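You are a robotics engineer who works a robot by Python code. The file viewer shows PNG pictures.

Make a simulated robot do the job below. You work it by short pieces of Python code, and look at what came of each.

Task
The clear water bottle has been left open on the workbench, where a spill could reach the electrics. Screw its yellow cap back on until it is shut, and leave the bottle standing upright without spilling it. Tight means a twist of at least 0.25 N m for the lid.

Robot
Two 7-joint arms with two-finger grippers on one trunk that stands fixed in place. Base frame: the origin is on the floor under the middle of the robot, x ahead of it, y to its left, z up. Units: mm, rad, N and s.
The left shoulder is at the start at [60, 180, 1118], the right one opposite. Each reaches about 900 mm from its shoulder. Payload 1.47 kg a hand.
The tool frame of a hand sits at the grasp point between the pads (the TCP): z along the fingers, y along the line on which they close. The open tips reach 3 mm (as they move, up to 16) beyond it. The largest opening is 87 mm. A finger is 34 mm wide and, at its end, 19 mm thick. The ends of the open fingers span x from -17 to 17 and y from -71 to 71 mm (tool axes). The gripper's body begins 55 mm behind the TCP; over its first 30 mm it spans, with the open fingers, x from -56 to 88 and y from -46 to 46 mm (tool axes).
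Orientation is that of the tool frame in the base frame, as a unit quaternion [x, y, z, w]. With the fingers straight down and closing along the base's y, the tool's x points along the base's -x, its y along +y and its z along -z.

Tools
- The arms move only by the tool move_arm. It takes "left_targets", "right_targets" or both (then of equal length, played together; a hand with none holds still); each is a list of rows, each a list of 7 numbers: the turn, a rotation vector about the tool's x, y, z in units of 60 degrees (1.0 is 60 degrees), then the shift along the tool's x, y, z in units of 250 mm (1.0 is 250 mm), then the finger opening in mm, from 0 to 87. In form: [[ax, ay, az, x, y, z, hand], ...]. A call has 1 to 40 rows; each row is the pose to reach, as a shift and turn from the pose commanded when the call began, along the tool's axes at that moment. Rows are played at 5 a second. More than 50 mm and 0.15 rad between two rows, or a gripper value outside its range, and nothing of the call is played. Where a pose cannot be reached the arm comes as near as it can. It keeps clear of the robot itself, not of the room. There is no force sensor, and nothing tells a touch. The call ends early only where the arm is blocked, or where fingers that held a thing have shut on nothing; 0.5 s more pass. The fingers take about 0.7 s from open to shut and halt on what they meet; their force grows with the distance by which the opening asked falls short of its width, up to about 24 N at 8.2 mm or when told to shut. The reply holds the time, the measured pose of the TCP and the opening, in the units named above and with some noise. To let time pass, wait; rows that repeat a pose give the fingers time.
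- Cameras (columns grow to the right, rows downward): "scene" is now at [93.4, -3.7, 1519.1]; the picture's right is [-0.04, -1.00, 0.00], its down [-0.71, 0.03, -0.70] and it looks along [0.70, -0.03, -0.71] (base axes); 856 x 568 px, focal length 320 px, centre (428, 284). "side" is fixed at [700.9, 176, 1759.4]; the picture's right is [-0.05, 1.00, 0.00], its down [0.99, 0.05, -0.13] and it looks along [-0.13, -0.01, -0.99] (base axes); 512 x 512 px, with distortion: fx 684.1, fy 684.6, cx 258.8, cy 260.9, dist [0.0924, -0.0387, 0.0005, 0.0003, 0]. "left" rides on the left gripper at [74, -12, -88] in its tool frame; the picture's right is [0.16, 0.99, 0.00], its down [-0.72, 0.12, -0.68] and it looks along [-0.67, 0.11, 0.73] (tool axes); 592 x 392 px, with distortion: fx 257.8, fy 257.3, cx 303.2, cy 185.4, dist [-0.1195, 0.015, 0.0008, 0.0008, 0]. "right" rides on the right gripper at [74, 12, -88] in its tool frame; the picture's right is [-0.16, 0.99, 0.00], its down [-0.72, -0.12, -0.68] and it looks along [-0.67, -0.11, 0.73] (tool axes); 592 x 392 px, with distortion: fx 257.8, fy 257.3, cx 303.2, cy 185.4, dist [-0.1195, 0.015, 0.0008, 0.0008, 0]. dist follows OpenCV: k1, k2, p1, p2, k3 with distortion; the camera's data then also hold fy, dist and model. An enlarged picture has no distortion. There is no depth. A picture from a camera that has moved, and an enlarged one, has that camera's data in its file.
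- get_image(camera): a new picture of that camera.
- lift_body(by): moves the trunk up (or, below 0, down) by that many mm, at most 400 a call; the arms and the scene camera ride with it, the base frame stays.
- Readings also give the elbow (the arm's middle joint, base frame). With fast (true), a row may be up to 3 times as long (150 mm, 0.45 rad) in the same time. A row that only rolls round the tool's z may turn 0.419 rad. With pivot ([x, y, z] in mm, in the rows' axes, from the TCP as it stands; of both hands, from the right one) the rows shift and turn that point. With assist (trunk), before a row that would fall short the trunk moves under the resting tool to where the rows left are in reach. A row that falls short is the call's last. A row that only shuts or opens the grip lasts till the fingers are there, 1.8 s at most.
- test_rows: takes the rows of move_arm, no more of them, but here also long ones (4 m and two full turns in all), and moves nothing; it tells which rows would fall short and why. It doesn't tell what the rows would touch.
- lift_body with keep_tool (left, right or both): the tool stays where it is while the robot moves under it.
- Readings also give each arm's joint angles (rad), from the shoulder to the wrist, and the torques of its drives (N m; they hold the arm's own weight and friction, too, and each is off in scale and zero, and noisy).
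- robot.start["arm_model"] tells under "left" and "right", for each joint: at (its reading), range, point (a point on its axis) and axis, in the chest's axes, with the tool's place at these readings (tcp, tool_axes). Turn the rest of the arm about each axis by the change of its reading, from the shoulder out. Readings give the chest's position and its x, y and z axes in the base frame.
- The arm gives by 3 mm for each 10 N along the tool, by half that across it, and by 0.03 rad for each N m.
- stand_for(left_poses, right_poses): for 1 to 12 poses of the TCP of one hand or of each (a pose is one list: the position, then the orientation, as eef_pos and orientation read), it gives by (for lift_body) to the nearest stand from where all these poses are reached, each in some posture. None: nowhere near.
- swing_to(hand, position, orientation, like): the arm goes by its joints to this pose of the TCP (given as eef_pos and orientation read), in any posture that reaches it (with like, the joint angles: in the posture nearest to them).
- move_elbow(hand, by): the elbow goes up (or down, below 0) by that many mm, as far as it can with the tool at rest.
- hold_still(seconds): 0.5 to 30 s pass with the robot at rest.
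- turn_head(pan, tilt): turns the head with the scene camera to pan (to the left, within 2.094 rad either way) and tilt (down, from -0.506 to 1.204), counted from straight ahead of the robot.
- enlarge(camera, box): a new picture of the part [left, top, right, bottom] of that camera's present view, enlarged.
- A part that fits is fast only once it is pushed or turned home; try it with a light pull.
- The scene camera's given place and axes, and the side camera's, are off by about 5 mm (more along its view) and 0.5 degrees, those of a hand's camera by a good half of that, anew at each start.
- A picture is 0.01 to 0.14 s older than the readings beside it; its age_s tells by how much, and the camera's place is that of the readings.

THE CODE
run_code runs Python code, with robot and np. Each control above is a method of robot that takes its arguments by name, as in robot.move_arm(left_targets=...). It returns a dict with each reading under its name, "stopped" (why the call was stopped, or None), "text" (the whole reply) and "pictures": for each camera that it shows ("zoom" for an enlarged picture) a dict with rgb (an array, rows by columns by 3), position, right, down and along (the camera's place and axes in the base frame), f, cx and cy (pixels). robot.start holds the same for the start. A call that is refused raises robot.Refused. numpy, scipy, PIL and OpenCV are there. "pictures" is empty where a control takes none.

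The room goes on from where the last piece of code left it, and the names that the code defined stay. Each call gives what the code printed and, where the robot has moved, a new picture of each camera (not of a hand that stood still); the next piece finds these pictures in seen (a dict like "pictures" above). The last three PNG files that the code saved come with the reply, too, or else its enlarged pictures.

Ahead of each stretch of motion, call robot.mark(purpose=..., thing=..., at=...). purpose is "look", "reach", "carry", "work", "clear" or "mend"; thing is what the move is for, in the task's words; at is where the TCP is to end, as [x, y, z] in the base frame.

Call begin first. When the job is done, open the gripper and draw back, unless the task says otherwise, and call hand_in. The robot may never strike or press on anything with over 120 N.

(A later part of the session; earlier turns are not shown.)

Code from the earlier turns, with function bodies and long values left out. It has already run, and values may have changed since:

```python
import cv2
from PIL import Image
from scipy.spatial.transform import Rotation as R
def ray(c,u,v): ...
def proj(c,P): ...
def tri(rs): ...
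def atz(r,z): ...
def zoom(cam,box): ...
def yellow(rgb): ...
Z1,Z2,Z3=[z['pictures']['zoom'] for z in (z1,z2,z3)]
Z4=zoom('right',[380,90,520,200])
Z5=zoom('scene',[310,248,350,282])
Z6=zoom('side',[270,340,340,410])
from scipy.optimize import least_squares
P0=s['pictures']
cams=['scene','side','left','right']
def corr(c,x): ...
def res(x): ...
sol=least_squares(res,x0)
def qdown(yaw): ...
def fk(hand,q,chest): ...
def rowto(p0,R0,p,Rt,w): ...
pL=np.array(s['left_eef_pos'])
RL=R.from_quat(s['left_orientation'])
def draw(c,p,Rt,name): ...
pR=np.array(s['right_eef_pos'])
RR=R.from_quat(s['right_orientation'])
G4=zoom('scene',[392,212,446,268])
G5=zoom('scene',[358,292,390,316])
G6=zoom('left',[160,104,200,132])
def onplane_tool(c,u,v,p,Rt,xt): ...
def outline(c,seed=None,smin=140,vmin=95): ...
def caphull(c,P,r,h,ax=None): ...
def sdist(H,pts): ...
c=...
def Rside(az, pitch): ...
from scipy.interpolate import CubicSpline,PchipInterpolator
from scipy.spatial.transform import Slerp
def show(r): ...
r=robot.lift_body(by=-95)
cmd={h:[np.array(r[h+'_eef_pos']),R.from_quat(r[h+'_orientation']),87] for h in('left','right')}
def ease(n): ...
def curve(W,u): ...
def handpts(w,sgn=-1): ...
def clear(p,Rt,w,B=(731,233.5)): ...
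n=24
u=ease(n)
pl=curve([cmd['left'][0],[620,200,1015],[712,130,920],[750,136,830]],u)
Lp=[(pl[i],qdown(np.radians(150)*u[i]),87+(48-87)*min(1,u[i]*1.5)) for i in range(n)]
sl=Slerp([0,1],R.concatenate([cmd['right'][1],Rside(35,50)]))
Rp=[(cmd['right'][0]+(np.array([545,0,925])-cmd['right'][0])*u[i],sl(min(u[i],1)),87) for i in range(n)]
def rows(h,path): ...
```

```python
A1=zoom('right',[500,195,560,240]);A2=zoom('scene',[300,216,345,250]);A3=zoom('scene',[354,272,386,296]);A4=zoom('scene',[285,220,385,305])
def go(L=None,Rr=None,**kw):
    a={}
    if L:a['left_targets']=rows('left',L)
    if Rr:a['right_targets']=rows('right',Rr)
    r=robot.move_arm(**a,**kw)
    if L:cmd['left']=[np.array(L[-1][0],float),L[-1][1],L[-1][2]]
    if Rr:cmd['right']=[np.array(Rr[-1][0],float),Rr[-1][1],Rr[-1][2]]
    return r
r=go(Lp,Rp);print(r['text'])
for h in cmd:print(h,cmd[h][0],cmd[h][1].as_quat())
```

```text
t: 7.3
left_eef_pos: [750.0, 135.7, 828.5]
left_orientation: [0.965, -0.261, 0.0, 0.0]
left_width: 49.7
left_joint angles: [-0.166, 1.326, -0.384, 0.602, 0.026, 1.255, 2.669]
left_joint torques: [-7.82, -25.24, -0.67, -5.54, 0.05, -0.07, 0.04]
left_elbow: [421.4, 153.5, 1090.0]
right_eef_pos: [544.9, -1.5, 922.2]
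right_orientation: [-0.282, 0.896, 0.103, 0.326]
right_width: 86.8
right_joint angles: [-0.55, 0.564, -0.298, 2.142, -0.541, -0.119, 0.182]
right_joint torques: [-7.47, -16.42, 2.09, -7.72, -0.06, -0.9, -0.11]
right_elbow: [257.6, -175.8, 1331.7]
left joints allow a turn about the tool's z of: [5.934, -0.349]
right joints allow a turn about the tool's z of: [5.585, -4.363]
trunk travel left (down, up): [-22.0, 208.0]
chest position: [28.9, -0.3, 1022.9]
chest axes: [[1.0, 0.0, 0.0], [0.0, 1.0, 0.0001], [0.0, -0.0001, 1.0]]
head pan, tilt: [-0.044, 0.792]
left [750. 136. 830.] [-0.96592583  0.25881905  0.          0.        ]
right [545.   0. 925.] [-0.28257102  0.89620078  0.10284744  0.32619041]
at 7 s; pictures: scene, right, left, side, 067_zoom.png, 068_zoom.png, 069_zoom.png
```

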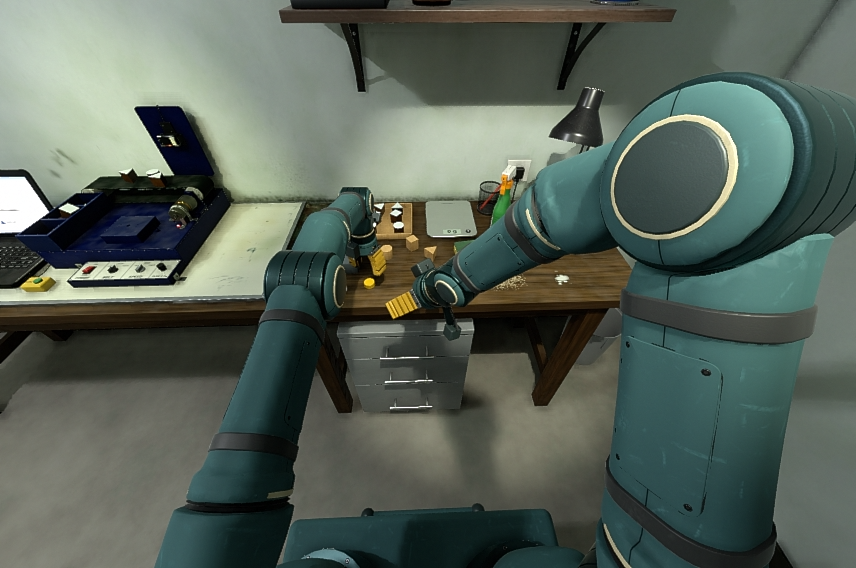

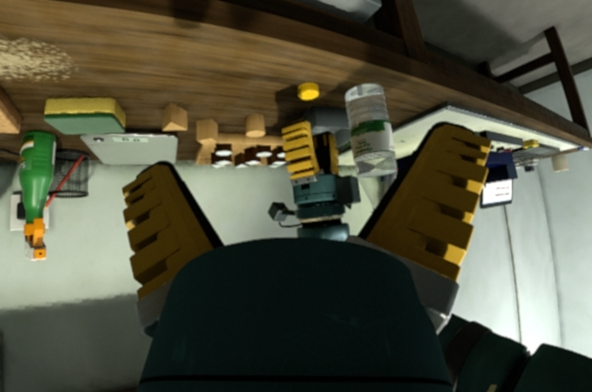

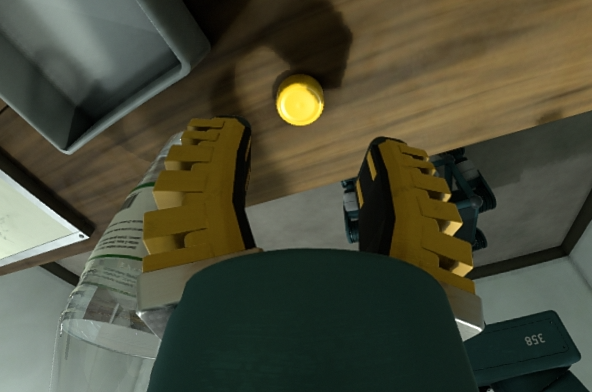

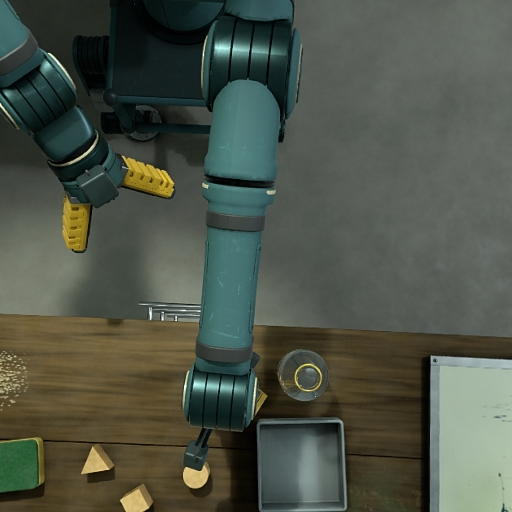

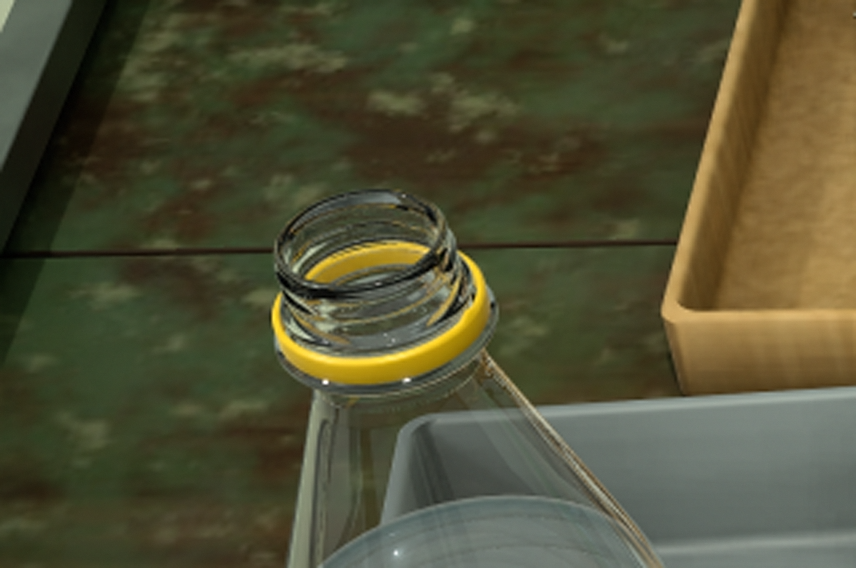

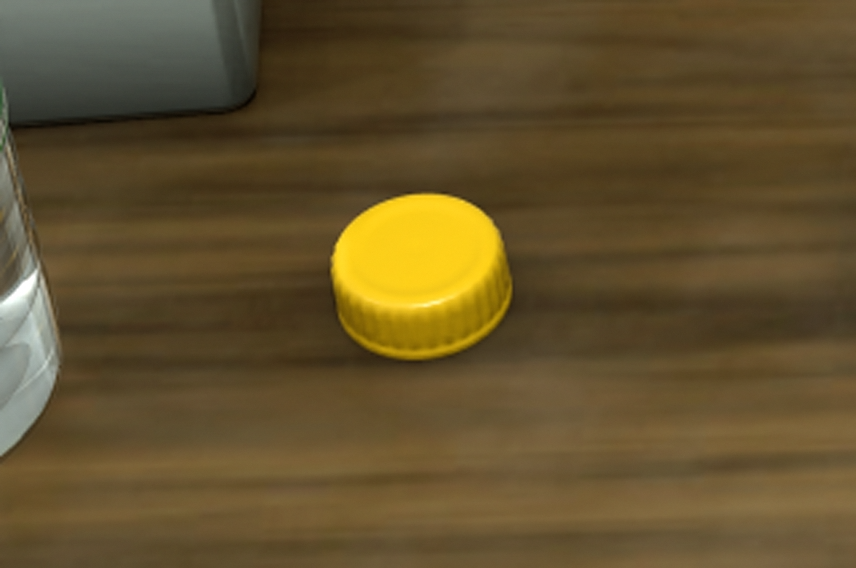

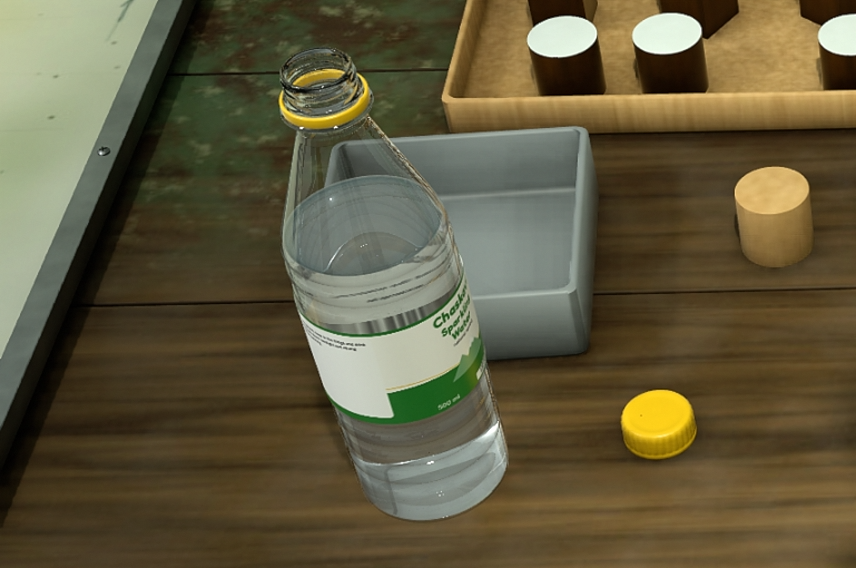

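```python
def zavg(cam,box,n=8):
    Z=[robot.enlarge(camera=cam,box=box) for _ in range(n)]
    C=[z['pictures']['zoom'] for z in Z];c=dict(C[0])
    for k in('position','right','down','along'):c[k]=np.mean([x[k] for x in C],0)
    c['rgb']=np.mean([x['rgb'] for x in C],0).astype(np.uint8)
    c['sd']=np.std([x['position'] for x in C],0)
    return c
t=robot.get_image(camera='left');print(t.keys(),t['text'])
B1=zavg('left',[250,65,350,135],3);B2=zavg('right',[278,72,338,112],3);B3=zavg('right',[250,70,430,250],3)
for b,nm in((B1,'b1'),(B2,'b2'),(B3,'b3')):
    print({a:v for a,v in b.items() if a!='rgb'});Image.fromarray(b['rgb']).save(nm+'.png')
```

```text
dict_keys(['stopped', 'text', 'taken', 'pictures']) taken
{'position': array([818.8, 108.5, 915.2]), 'right': array([-0.3608, -0.9326,  0.0045]), 'down': array([-0.6832,  0.2676,  0.6795]), 'along': array([-0.6349,  0.242 , -0.7337]), 'f': 1365.9, 'cx': 314.0, 'cy': 661.6, 'age_s': 0.024, 'sd': array([1.13686838e-13, 0.00000000e+00, 1.13686838e-13])}
{'position': array([443.7, -56.3, 942.1]), 'right': array([-0.4674,  0.8783,  0.0998]), 'down': array([ 0.1614, -0.0263,  0.9866]), 'along': array([ 0.8692,  0.4772, -0.1295]), 'f': 2379.6, 'cx': 250.9, 'cy': 1078.3, 'age_s': 0.028, 'sd': array([0.00000000e+00, 7.10542736e-15, 0.00000000e+00])}
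{'position': array([443.7, -56.3, 942.1]), 'right': array([-0.4674,  0.8783,  0.0998]), 'down': array([ 0.1614, -0.0263,  0.9866]), 'along': array([ 0.8692,  0.4772, -0.1295]), 'f': 533.5, 'cx': 213.9, 'cy': 253.5, 'age_s': 0.028, 'sd': array([0.00000000e+00, 7.10542736e-15, 0.00000000e+00])}
at 7 s; pictures: b1.png, b2.png, b3.png
```

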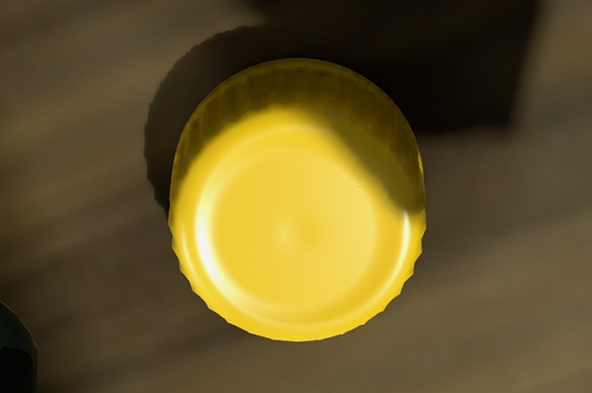

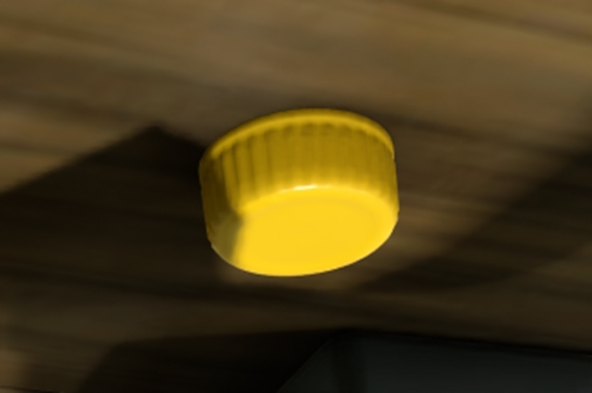

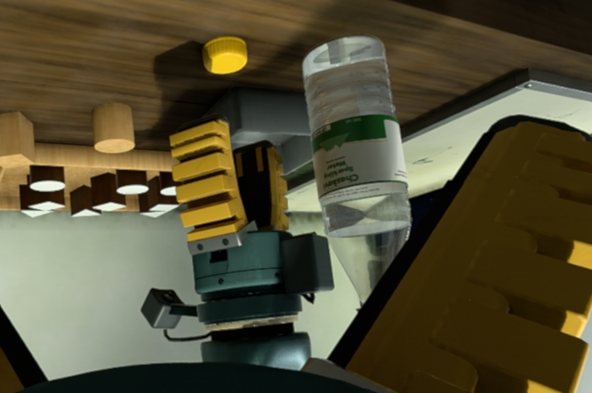

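```python
def outline2(c,seed,thr=None):
    im=cv2.GaussianBlur(c['rgb'].astype(np.float32),(0,0),1.0)
    y=(im[...,0]+im[...,1])/2-im[...,2]
    # radial search for the outermost strong fall of yellowness
    from scipy.ndimage import map_coordinates
    pts=[]
    m=(y>(thr or 52)).astype(np.uint8)
    cs,_=cv2.findContours(m,cv2.RETR_EXTERNAL,cv2.CHAIN_APPROX_NONE)
    k=max(cs,key=lambda k:cv2.pointPolygonTest(k,seed,True))[:,0,:].astype(float)
    cen=k.mean(0)
    for p in k[::max(1,len(k)//60)]:
        d=(p-cen)/np.linalg.norm(p-cen);tt=np.arange(-7,5,0.25)
        v=map_coordinates(im[...,0]+im[...,1],[p[1]+tt*d[1],p[0]+tt*d[0]],order=1)
        g=-np.gradient(v);g=np.maximum(g-0.5*g.max(),0)
        pts.append(p+d*(g@tt)/(g.sum()+1e-9)+0.5)
    return np.array(pts)
def corrl(c,x):  # correction in the camera's own axes
    M=np.stack([c['right'],c['down'],c['along']],1);U,_,Vt=np.linalg.svd(M);M=U@Vt
    d={k:v for k,v in c.items()};d['position']=np.array(c['position'])+M@x[:3]
    M2=M@R.from_rotvec(x[3:6]).as_matrix()
    d['right'],d['down'],d['along']=M2.T
    return d
capv=[('scene',0,G5,(420,290),75),('scene',1,A3,(420,270),75),('left',0,G6,(300,200),80),('side',0,Z2,(86,284),80),('right',0,Z4,(114,160),80),('left',2,B1,(296,220),50),('right',2,B2,(300,200),55)]
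capo=[(cn,t,c,outline2(c,sd,th)) for cn,t,c,sd,th in capv]
pobs={'ring':[('scene',0,Z5,399,264),('scene',1,A2,381,312),('side',0,Z6,278.5,275),('right',0,Z4,441,296)],
'mouth':[('scene',0,Z5,384,207),('scene',1,A2,362,244),('side',0,Z6,283,277),('right',0,Z4,451,314)],
'cyl':[('scene',0,Z1,674,192),('scene',1,A4,772,188),('side',0,P0['side'],196,474),('right',0,Z4,45,326),('right',2,B3,116,143)],
'wb':[('scene',0,P0['scene'],277,319.5),('side',0,P0['side'],430.5,356),('left',0,P0['left'],304.5,113)]}
def bundle(extra=None,nx=0,xe=None):
    names=list(pobs)
    views=sorted({(o[0],o[1]) for o in capo}|{(o[0],o[1]) for n in names for o in pobs[n]})
    nv=len(views);b=24+6*nv
    def cam(x,cn,t,c):
        i=cams.index(cn);j=views.index((cn,t))
        return corrl(c,(x[6*i:6*i+6]+x[24+6*j:30+6*j])*[1,1,1,.001,.001,.001])
    def res(x):
        r=[]
        for i in range(4):
            sp,sr=(np.array([3,3,5]),5) if i<2 else (np.array([1.7,1.7,2.5]),3)
            r+=list(x[6*i:6*i+3]/sp)+list(x[6*i+3:6*i+6]/sr)
        for j in range(nv):r+=list(x[24+6*j:27+6*j]/0.5)+list(x[27+6*j:30+6*j]/1.0)
        for cn,t,c,pts in capo:
            e=sdist(caphull(cam(x,cn,t,c),x[b:b+3],x[b+3],x[b+4]),pts)
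            r+=list(np.tanh(e/3)*3/2.0)
        for j,n in enumerate(names):
            P=x[b+5+3*j:b+8+3*j]
            for cn,t,c,u,v in pobs[n]:
                e=proj(cam(x,cn,t,c),P)[0]-[u,v]
                r+=list(e/(2.0 if 'dist' not in c else 1.0))
        return np.array(r)
    x0=np.concatenate([np.zeros(b),[752,140,754,15.8,12.3]]+[tri([ray(c,u,v) for _,_,c,u,v in pobs[n]])[0] for n in names])
    def jac(x):
        r0=res(x);return np.stack([(res(x+np.eye(len(x))[i]*0.01)-r0)/0.01 for i in range(len(x))],1)
    so=least_squares(res,x0,jac,max_nfev=12)
    sd=np.sqrt(np.diag(np.linalg.inv(so.jac.T@so.jac)))
    print('cost',so.cost);print(np.round(so.x[:24].reshape(4,6),1))
    print('cap',np.round(so.x[b:b+5],2),np.round(sd[b:b+5],2))
    for j,n in enumerate(names):print(n,np.round(so.x[b+5+3*j:b+8+3*j],1),np.round(sd[b+5+3*j:b+8+3*j],1))
    return so.x,cam,b
np.set_printoptions(suppress=True,linewidth=150)
X,camf,b=bundle()
ims=[]
for cn,t,c,pts in capo[-2:]:
    im=c['rgb'].copy()
    for u_,v_ in pts:cv2.circle(im,(int(u_),int(v_)),2,(255,0,0),-1)
    cv2.polylines(im,[caphull(camf(X,cn,t,c),X[b:b+3],X[b+3],X[b+4]).astype(np.int32)],True,(0,255,255),1);ims.append(im)
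Image.fromarray(np.hstack(ims)).save('fit.png');Image.fromarray(A1['rgb']).save('a1.png')
B4=zoom('left',[170,90,450,260]);Image.fromarray(cv2.resize(B4['rgb'],None,fx=2,fy=2,interpolation=cv2.INTER_CUBIC)).save('b4.png')
```

```text
cost 109.22302812341566
[[-1.2  3.6  2.9 -6.1 -2.1 -4.2]
 [ 0.8 -1.4 -5.3 -0.9 -1.1 -2.2]
 [-0.5  1.9  1.4 -1.4  0.1 -0. ]
 [ 1.2  0.8  0.   0.4  0.7  3.9]]
cap [752.7  141.72 758.08  15.82  12.47] [0.82 0.75 1.5  0.06 0.14]
ring [731.9 236.  945.3] [1.  0.8 1.4]
mouth [731.9 235.7 957.9] [1.  0.8 1.4]
cyl [878.2  96.7 778.1] [1.7 1.1 2.2]
wb [698.7 423.6 757.5] [2.  1.8 5.5]
at 7 s; pictures: fit.png, a1.png, b4.png
```

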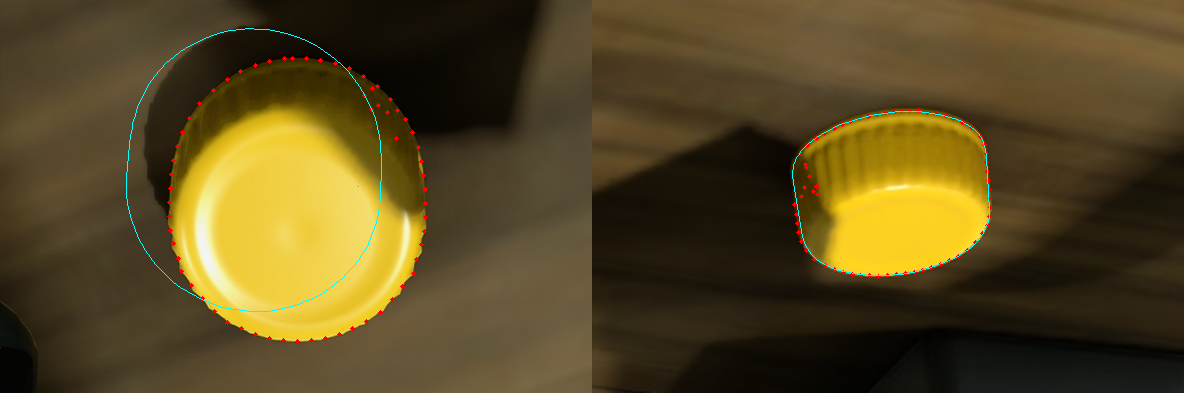

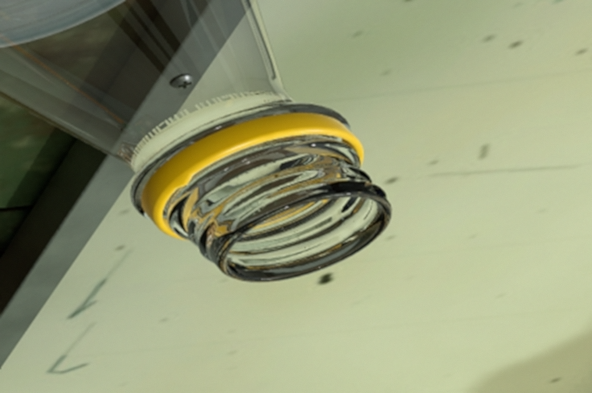

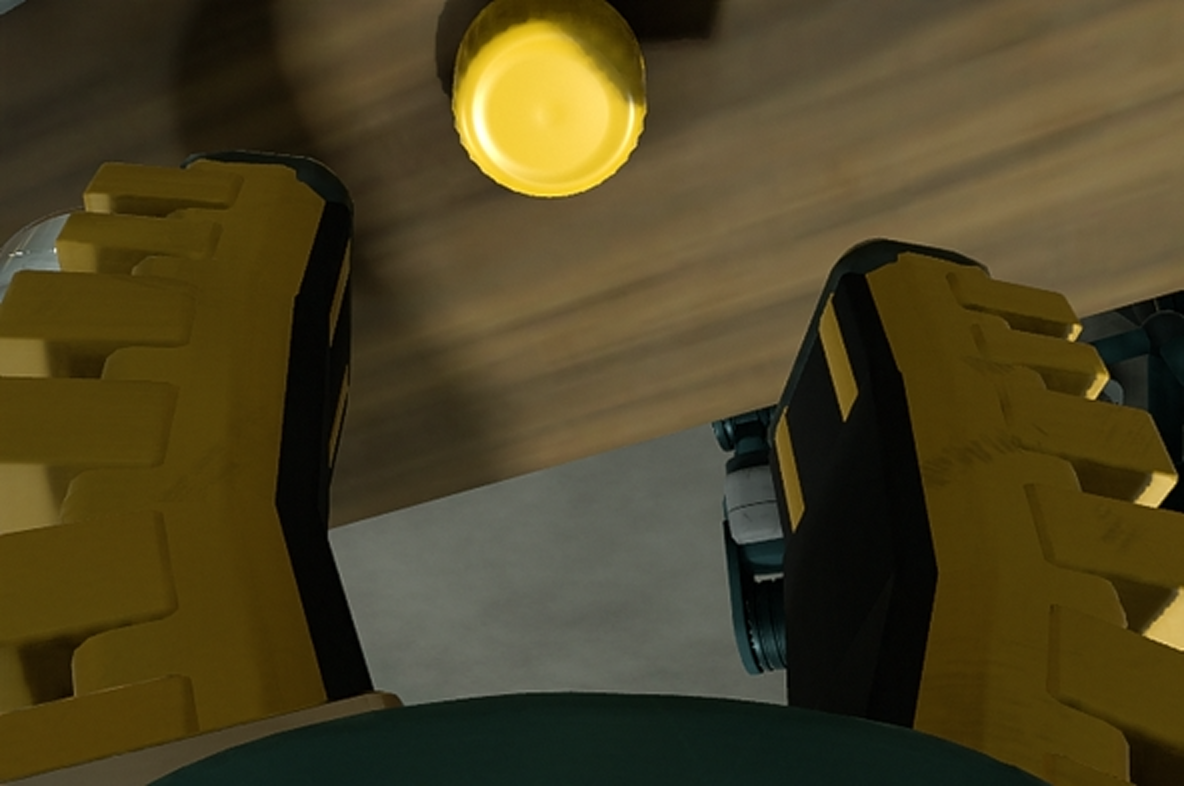

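```python
pobs['ring'].append(('right',1,A1,253,180));pobs['mouth'].append(('right',1,A1,305,235))
def intool(c,hand):
    sg=-1 if hand=='left' else 1
    al=np.array([-0.6714,-sg*0.1064,0.7334]);rt=np.array([-sg*0.1565,0.9877,0]);al/=np.linalg.norm(al);rt-=al*(al@rt);rt/=np.linalg.norm(rt)
    d=dict(c);d.update(position=np.array([73.8,sg*11.8,-87.6]),right=rt,along=al,down=np.cross(al,rt));return d
for c,p,Rt in((P0['left'],pL,RL),(B1,np.array(r['left_eef_pos']),R.from_quat(r['left_orientation'])),(P0['right'],pR,RR),(B2,np.array(r['right_eef_pos']),R.from_quat(r['right_orientation']))):
    print(np.round(Rt.inv().apply(c['position']-p),2),np.round(Rt.inv().apply([c['right'],c['along']]),4).ravel())
sym=[('left',B4,(138,251.5),(469,286)),('left',B4,(148,147.5),(451.5,186)),('left',B4,(162.5,101.5),(433,138))]
def symres(x6,hand,c,a,b_):
    cc=corrl(intool(c,hand),x6*[1,1,1,.001,.001,.001])
    o1,d1=ray(cc,*a);o2,d2=ray(cc,*b_);m=np.array([1,-1,1]);o2=o2*m;d2=d2*m
    nn=np.cross(d1,d2);return (o1-o2)@nn/np.linalg.norm(nn),tri([(o1,d1),(o2,d2)])[0]
for q in sym:print(symres(np.zeros(6),*q))
for a in ((138,251.5),(469,286),(148,147.5),(451.5,186),(162.5,101.5),(433,138),(175,105),(418,138),(165,255),(447,283)):
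    print(a,np.round(onplane_tool(intool(B4,'left'),*a,np.zeros(3),R.identity(),16),1))
def bundle():
    names=list(pobs)
    views=sorted({(o[0],o[1]) for o in capo}|{(o[0],o[1]) for n in names for o in pobs[n]})
    nv=len(views);b=24+6*nv
    def cam(x,cn,t,c):
        i=cams.index(cn)
        if (cn,t) not in views:return corrl(c,x[6*i:6*i+6]*[1,1,1,.001,.001,.001])
        j=views.index((cn,t))
        return corrl(c,(x[6*i:6*i+6]+x[24+6*j:30+6*j])*[1,1,1,.001,.001,.001])
    def res(x):
        r=[]
        for i in range(4):
            sp,sr=(np.array([3,3,5]),5) if i<2 else (np.array([1.7,1.7,2.5]),3)
            r+=list(x[6*i:6*i+3]/sp)+list(x[6*i+3:6*i+6]/sr)
        for j in range(nv):r+=list(x[24+6*j:27+6*j]/0.5)+list(x[27+6*j:30+6*j]/1.2)
        for cn,t,c,pts in capo:
            e=sdist(caphull(cam(x,cn,t,c),x[b:b+3],x[b+3],x[b+4]),pts)
            r+=list(e/(1+e*e/2)**0.25/2.0)
        for j,n in enumerate(names):
            P=x[b+5+3*j:b+8+3*j]
            for cn,t,c,u,v in pobs[n]:
                e=proj(cam(x,cn,t,c),P)[0]-[u,v]
                r+=list(e/(2.0 if 'dist' not in c else 1.0))
        for hand,c,a,b_ in sym:
            i=cams.index(hand);cc=corrl(intool(c,hand),x[6*i:6*i+6]*[1,1,1,.001,.001,.001])
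            p1=onplane_tool(cc,*a,np.zeros(3),R.identity(),15.5);p2=onplane_tool(cc,*b_,np.zeros(3),R.identity(),15.5)
            r+=[(p1[1]+p2[1])/2/0.5]
        return np.array(r)
    x0=np.concatenate([np.zeros(b),[752,140,754,15.8,12.3]]+[tri([ray(c,u,v) for _,_,c,u,v in pobs[n]])[0] for n in names])
    def jac(x):
        r0=res(x);return np.stack([(res(x+np.eye(len(x))[i]*0.01)-r0)/0.01 for i in range(len(x))],1)
    so=least_squares(res,x0,jac,max_nfev=25)
    sd=np.sqrt(np.diag(np.linalg.inv(so.jac.T@so.jac)))
    print('cost',so.cost);print(np.round(so.x[:24].reshape(4,6),1))
    print('cap',np.round(so.x[b:b+5],2),np.round(sd[b:b+5],2))
    for j,n in enumerate(names):print(n,np.round(so.x[b+5+3*j:b+8+3*j],1),np.round(sd[b+5+3*j:b+8+3*j],1))
    return so.x,cam,b
def keepconvex(pts):
    H=pts[cv2.convexHull(pts.astype(np.float32),returnPoints=False)[:,0]]
    return pts[sdist(H,pts)>-2.5]
capo=[(a,t,c,keepconvex(p)) for a,t,c,p in capo]
X,camf,b=bundle()
ims=[]
for cn,t,c,pts in capo[-2:]:
    im=c['rgb'].copy()
    cv2.polylines(im,[caphull(camf(X,cn,t,c),X[b:b+3],X[b+3],X[b+4]).astype(np.int32)],True,(0,255,255),1);ims.append(im)
Image.fromarray(np.hstack(ims)).save('fit.png')
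B5=zoom('right',[270,112,360,190]);Image.fromarray(cv2.resize(B5['rgb'],None,fx=2,fy=2,interpolation=cv2.INTER_CUBIC)).save('b5.png')
```

```text
[ 73.1 -12.1 -87.2] [ 0.1558  0.9878  0.     -0.6714  0.1059  0.7335]
[ 73.13 -11.19 -86.7 ] [ 0.1585  0.9873 -0.0045 -0.6703  0.111   0.7337]
[ 74.2  13.  -88. ] [-0.1588  0.9873 -0.001  -0.6713 -0.1072  0.7333]
[ 74.8   13.08 -88.73] [-0.1557  0.9877  0.0013 -0.672  -0.107   0.7328]
(np.float64(-0.0924202011724085), array([ 23.48484944, -22.42551496, -41.82129936]))
(np.float64(-0.04058391454574364), array([ 24.05649683, -25.19443672, -20.14535309]))
(np.float64(-0.12443522995125521), array([ 23.74816519, -25.38377215,  -5.38099664]))
(138, 251.5) [ 16.  -24.  -35.1]
(469, 286) [ 16.   27.5 -34.9]
(148, 147.5) [ 16.  -27.4  -9.3]
(451.5, 186) [16.  31.2 -9.2]
(162.5, 101.5) [ 16.  -27.5   7.2]
(433, 138) [16.  31.2  7.5]
(175, 105) [ 16.  -24.8   6.5]
(418, 138) [16.  27.6  6.6]
(165, 255) [ 16.  -20.  -35.2]
(447, 283) [ 16.   23.9 -34.8]
cost 30.855086682782865
[[-0.3  4.5  4.  -4.2 -1.1 -4.1]
 [-0.3 -1.1 -4.2  1.3 -2.5 -1. ]
 [-1.4  1.2  1.5 -0.9 -4.  -1.7]
 [ 0.9  1.8  0.1 -0.   0.5  1.7]]
cap [750.45 138.97 761.7   15.74  12.34] [0.74 0.53 1.3  0.05 0.13]
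ring [730.5 233.1 947. ] [0.9 0.7 1.3]
mouth [730.3 232.9 959.6] [0.9 0.7 1.3]
cyl [875.2  94.2 781.8] [1.7 0.9 2. ]
wb [697.1 419.6 760.3] [2.  1.8 5.3]
at 7 s; pictures: fit.png, b5.png
```

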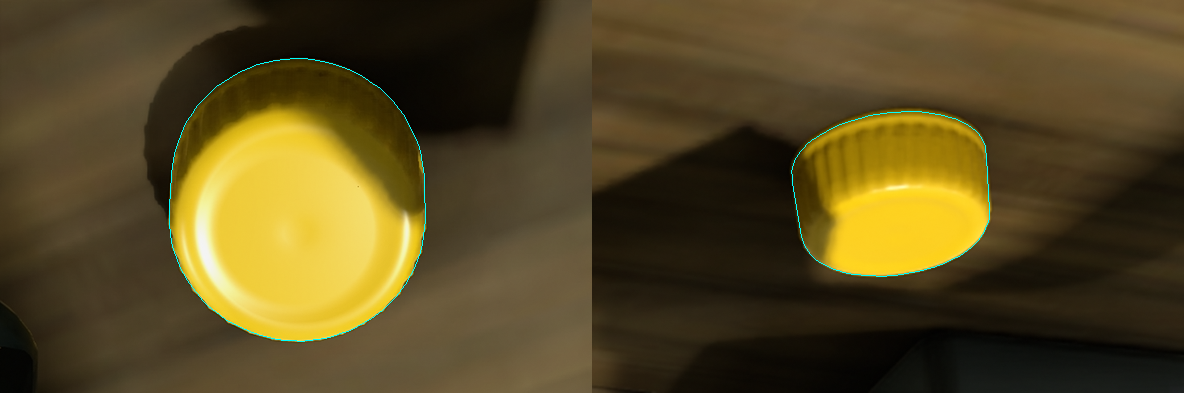

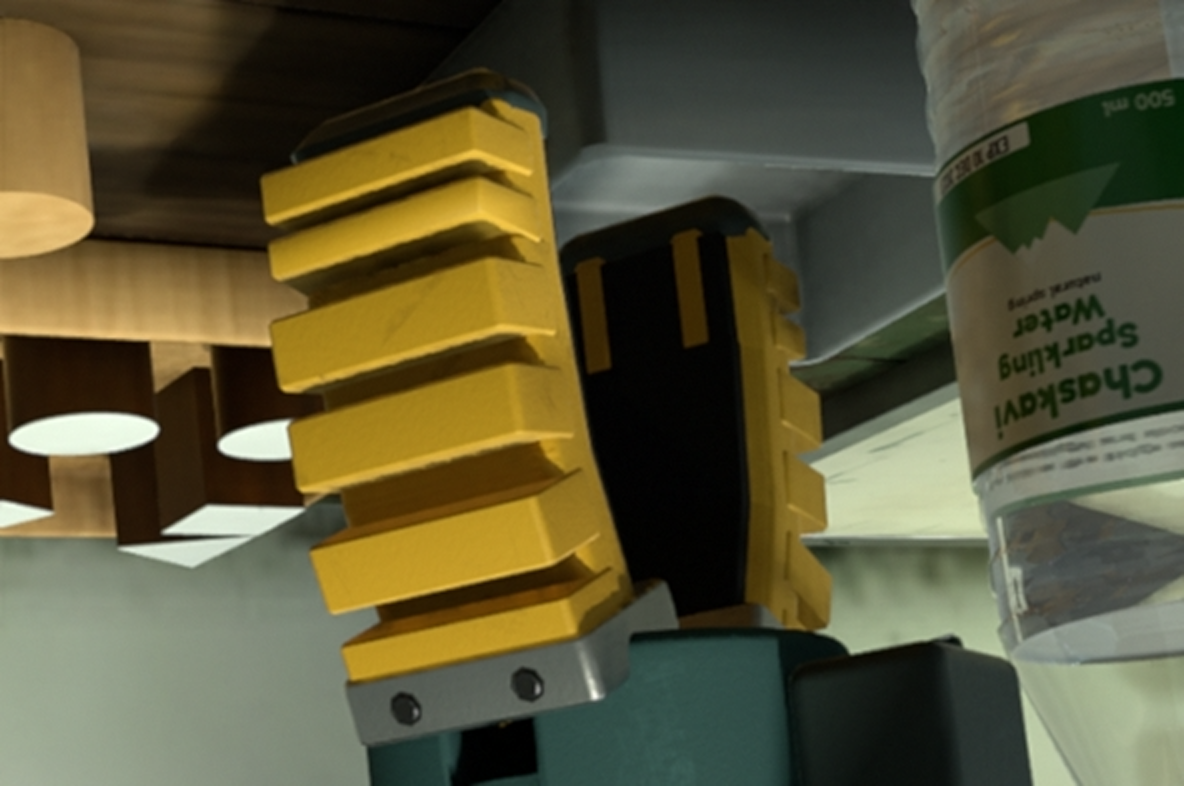

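```python
c=camf(X,'right',2,B5)
for uv in ((242,34),(359,98),(270,55),(350,115)):
    print(np.round(onplane_tool(c,*uv,np.array(r['left_eef_pos']),R.from_quat(r['left_orientation']),-15),1))
cmd['left'][0]=np.array([750,135.9,828.6]);cmd['right'][0]=np.array([544.7,-1.1,923])
log=[r]
def line(h,p,Rt=None,w=None,n=8):
    p0,R0,w0=cmd[h];Rt=R0 if Rt is None else Rt;w=w0 if w is None else w
    rv=(R0.inv()*Rt).as_rotvec()
    return [(p0+(np.array(p,float)-p0)*u,R0*R.from_rotvec(rv*u),w0+(w-w0)*u) for u in ease(n)]
robot.mark(purpose='reach',thing='yellow cap',at=[750.4,139,767])
Lp=line('left',[750.4,139,767],w=44,n=8);print([round(clear(*a,B=(730.4,233))) for a in Lp])
r=go(Lp);print(r['text']);log.append(r)
C1=zoom('left',[210,100,410,230]);C2=zoom('right',[270,68,350,122])
Image.fromarray(cv2.resize(C1['rgb'],None,fx=2,fy=2,interpolation=cv2.INTER_CUBIC)).save('c1.png');Image.fromarray(cv2.resize(C2['rgb'],None,fx=2,fy=2,interpolation=cv2.INTER_CUBIC)).save('c2.png')
```

```text
[-15.   43.6  12.4]
[-15.  -24.8  12.2]
[-15.   29.6  10.6]
[-15.  -16.9   4.9]
[20, 20, 19, 19, 18, 18, 17, 17]
t: 9.3
left_eef_pos: [750.3, 139.2, 766.0]
left_orientation: [0.966, -0.26, 0.0, 0.001]
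left_width: 46.0
left_joint angles: [-0.122, 1.433, -0.382, 0.552, 0.033, 1.192, 2.665]
left_joint torques: [-7.98, -25.09, -0.89, -5.61, 0.02, -0.05, 0.0]
left_elbow: [422.5, 154.9, 1049.1]
right_eef_pos: [544.9, -1.5, 922.4]
right_orientation: [-0.282, 0.896, 0.103, 0.326]
right_width: 86.8
right_joint angles: [-0.548, 0.564, -0.297, 2.142, -0.541, -0.119, 0.182]
right_joint torques: [-7.23, -16.25, 2.3, -7.98, -0.04, -0.95, -0.12]
right_elbow: [257.6, -175.8, 1331.7]
left joints allow a turn about the tool's z of: [5.934, -0.349]
trunk travel left (down, up): [-22.0, 208.0]
chest position: [28.8, -0.2, 1022.9]
chest axes: [[1.0, 0.0, 0.0001], [0.0, 1.0, 0.0], [-0.0001, 0.0, 1.0]]
head pan, tilt: [-0.044, 0.792]
at 9 s; pictures: scene, left, side, c1.png, c2.png
```

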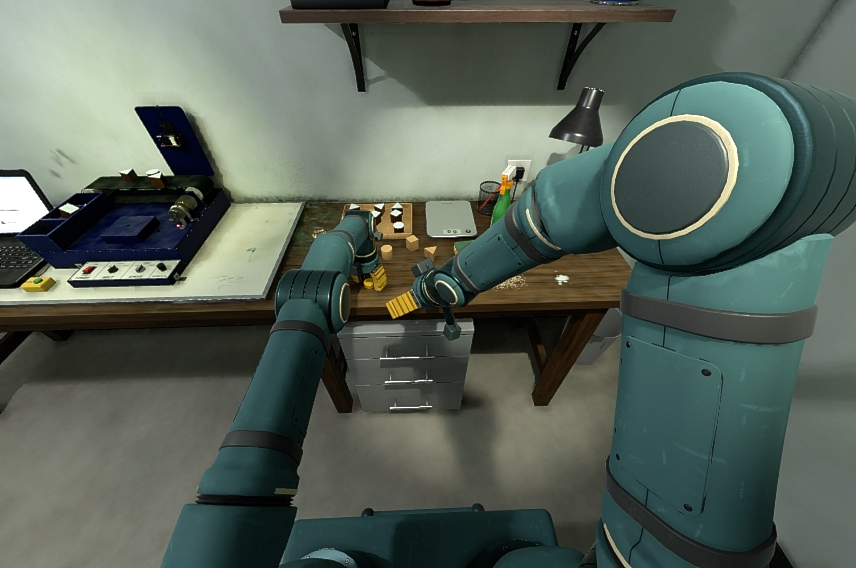

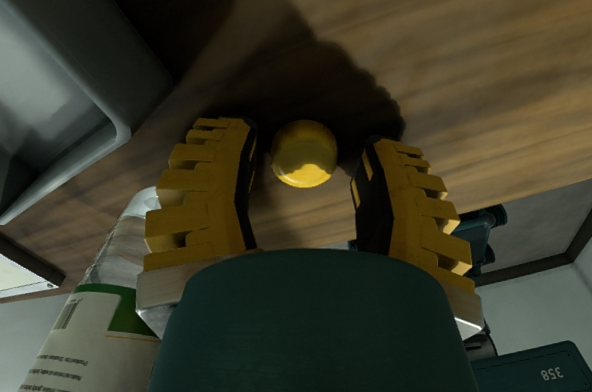

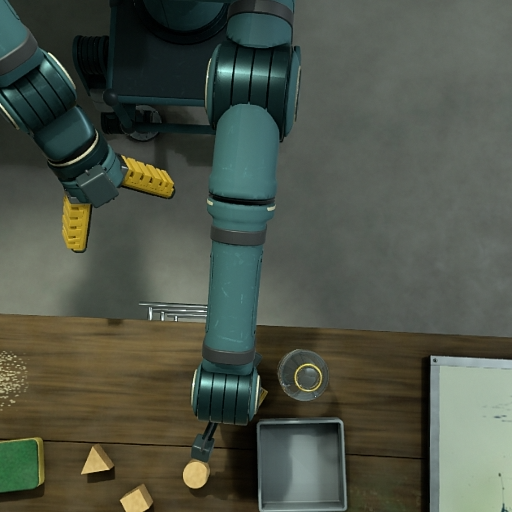

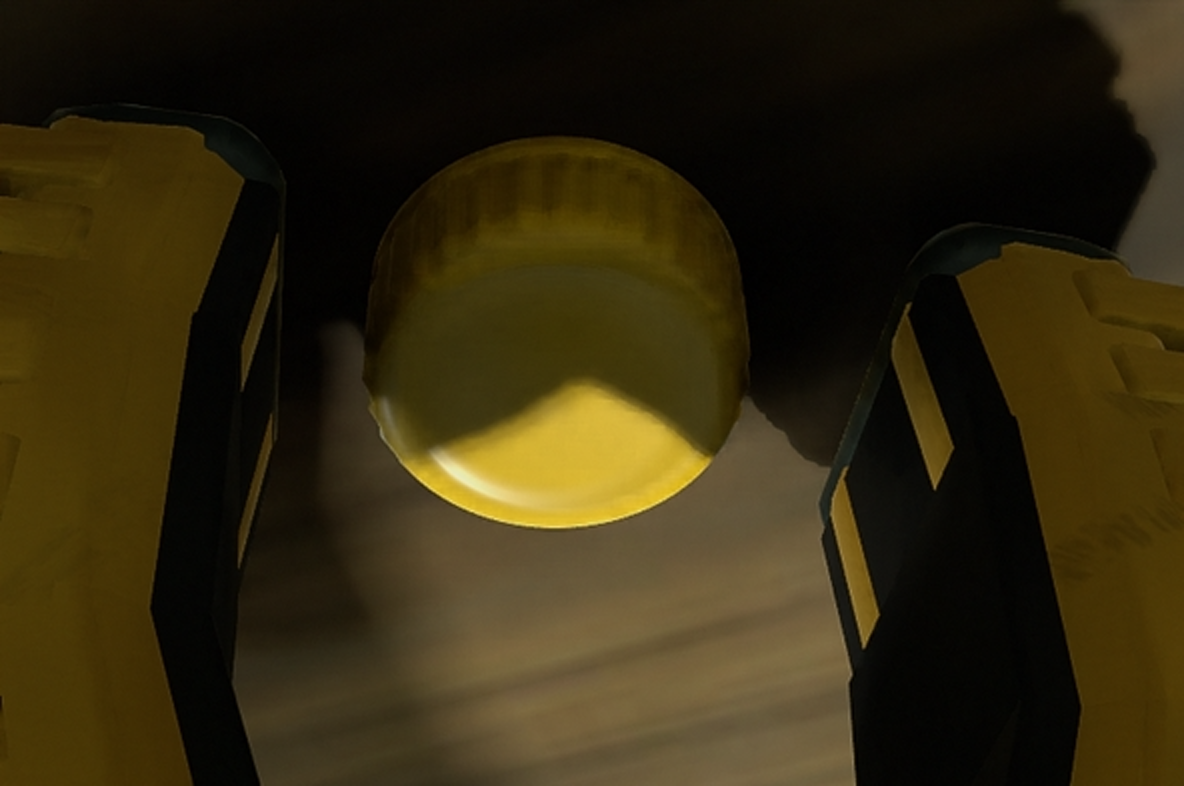

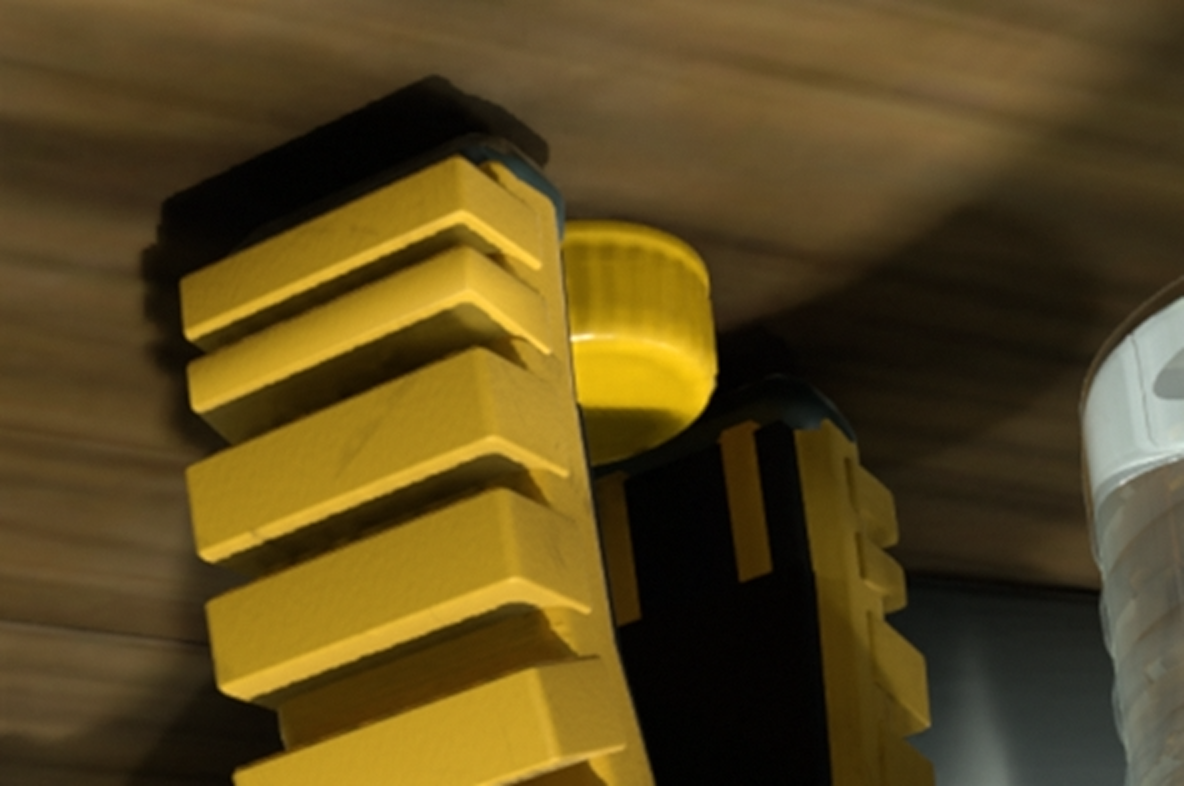

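```python
from scipy.ndimage import map_coordinates
def snap(c,H,win=12,n=70):
    im=cv2.GaussianBlur(c['rgb'].astype(np.float32),(0,0),0.9)
    y=np.sqrt(np.maximum((im[...,0]+im[...,1])/2-im[...,2],0)+4)
    Hc=np.vstack([H,H[:1]]);d=np.r_[0,np.cumsum(np.linalg.norm(np.diff(Hc,axis=0),axis=1))]
    ss=np.linspace(0,d[-1],n,endpoint=False);P=np.stack([np.interp(ss,d,Hc[:,i]) for i in(0,1)],1);cen=P.mean(0);out=[]
    for p in P:
        e=(p-cen)/np.linalg.norm(p-cen);tt=np.arange(-win,win,0.25)
        v=map_coordinates(y,[p[1]-.5+tt*e[1],p[0]-.5+tt*e[0]],order=1);g=-np.gradient(v)
        g=np.convolve(g,np.ones(5),'same');out.append(p+e*tt[np.argmax(g)])
    return np.array(out)
pts=snap(C1,caphull(camf(X,'left',3,C1),X[b:b+3],X[b+3],X[b+4]))
capo.append(('left',3,C1,pts))
sym+=[('left',C1,(75.5,304),(540,354)),('left',C1,(96,157),(508,209))]
X,camf,b=bundle()
def toolcam(c,hand):
    i=cams.index(hand);return corrl(intool(c,hand),X[6*i:6*i+6]*[1,1,1,.001,.001,.001])
FL=R.from_quat([0,1,0,0])
def fitcap_tool(c,pts,x0=(0,0,4)):
    cc=toolcam(c,'left')
    f=least_squares(lambda x:sdist(caphull(cc,x-100,X[b+3],X[b+4],FL),pts),np.array(x0)+100.,loss='soft_l1',diff_step=1e-4)
    return f.x-100,np.median(abs(f.fun))
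print(fitcap_tool(C1,pts))
im=C1['rgb'].copy()
for u_,v_ in pts:cv2.circle(im,(int(u_),int(v_)),1,(255,0,0),-1)
Image.fromarray(im).save('fit.png')
```

```text
cost 40.942526166081144
[[-0.4  4.8  4.4 -3.6 -1.4 -3.8]
 [-0.2 -1.1 -3.8  1.  -2.4 -1.6]
 [-1.3  1.8  2.3  0.2 -4.4 -2.3]
 [ 1.   2.   0.2 -0.4  1.   1.5]]
cap [750.68 139.33 762.16  15.71  12.42] [0.72 0.43 1.26 0.05 0.13]
ring [730.6 233.4 947.3] [0.9 0.6 1.3]
mouth [730.4 233.1 959.9] [0.9 0.7 1.3]
cyl [875.3  94.6 782.3] [1.7 0.8 2. ]
wb [697.  419.4 761.6] [2.  1.7 5.3]
(array([ 0.03516632, -1.50528448,  3.68424408]), np.float64(0.275107594992009))
at 9 s; pictures: fit.png
```

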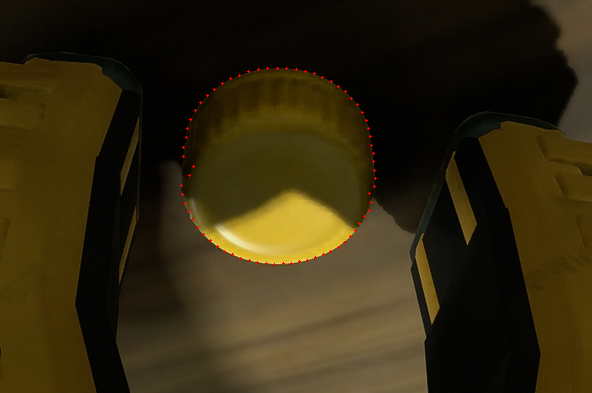

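```python
r=go([(cmd['left'][0],cmd['left'][1],18)]);print(r['text']);log.append(r)
D1=zoom('left',[210,100,410,230]);D2=zoom('right',[270,68,350,122])
def big(c,nm,k=2,g=1):Image.fromarray(cv2.resize((255*(c['rgb']/255.)**g).astype(np.uint8),None,fx=k,fy=k,interpolation=cv2.INTER_CUBIC)).save(nm)
big(D1,'d1.png',g=.7);big(D2,'d2.png',g=.7)
```

```text
t: 10.0
left_eef_pos: [749.2, 137.5, 765.9]
left_orientation: [0.966, -0.26, 0.0, 0.001]
left_width: 24.6
left_joint angles: [-0.122, 1.431, -0.382, 0.552, 0.033, 1.194, 2.665]
left_joint torques: [-8.13, -24.43, -0.85, -5.06, 0.01, -0.16, 0.02]
left_elbow: [425.1, 157.9, 1047.7]
right_eef_pos: [544.8, -1.5, 922.4]
right_orientation: [-0.282, 0.896, 0.103, 0.326]
right_width: 86.8
right_joint angles: [-0.548, 0.564, -0.297, 2.142, -0.541, -0.119, 0.182]
right_joint torques: [-7.33, -16.16, 2.21, -7.88, -0.04, -0.97, -0.13]
right_elbow: [257.6, -175.8, 1331.7]
left joints allow a turn about the tool's z of: [5.934, -0.349]
trunk travel left (down, up): [-22.0, 208.0]
chest position: [28.8, -0.2, 1023.0]
chest axes: [[1.0, 0.0, 0.0002], [0.0, 1.0, 0.0], [-0.0002, 0.0, 1.0]]
head pan, tilt: [-0.044, 0.792]
at 10 s; pictures: scene, left, side, d1.png, d2.png
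```

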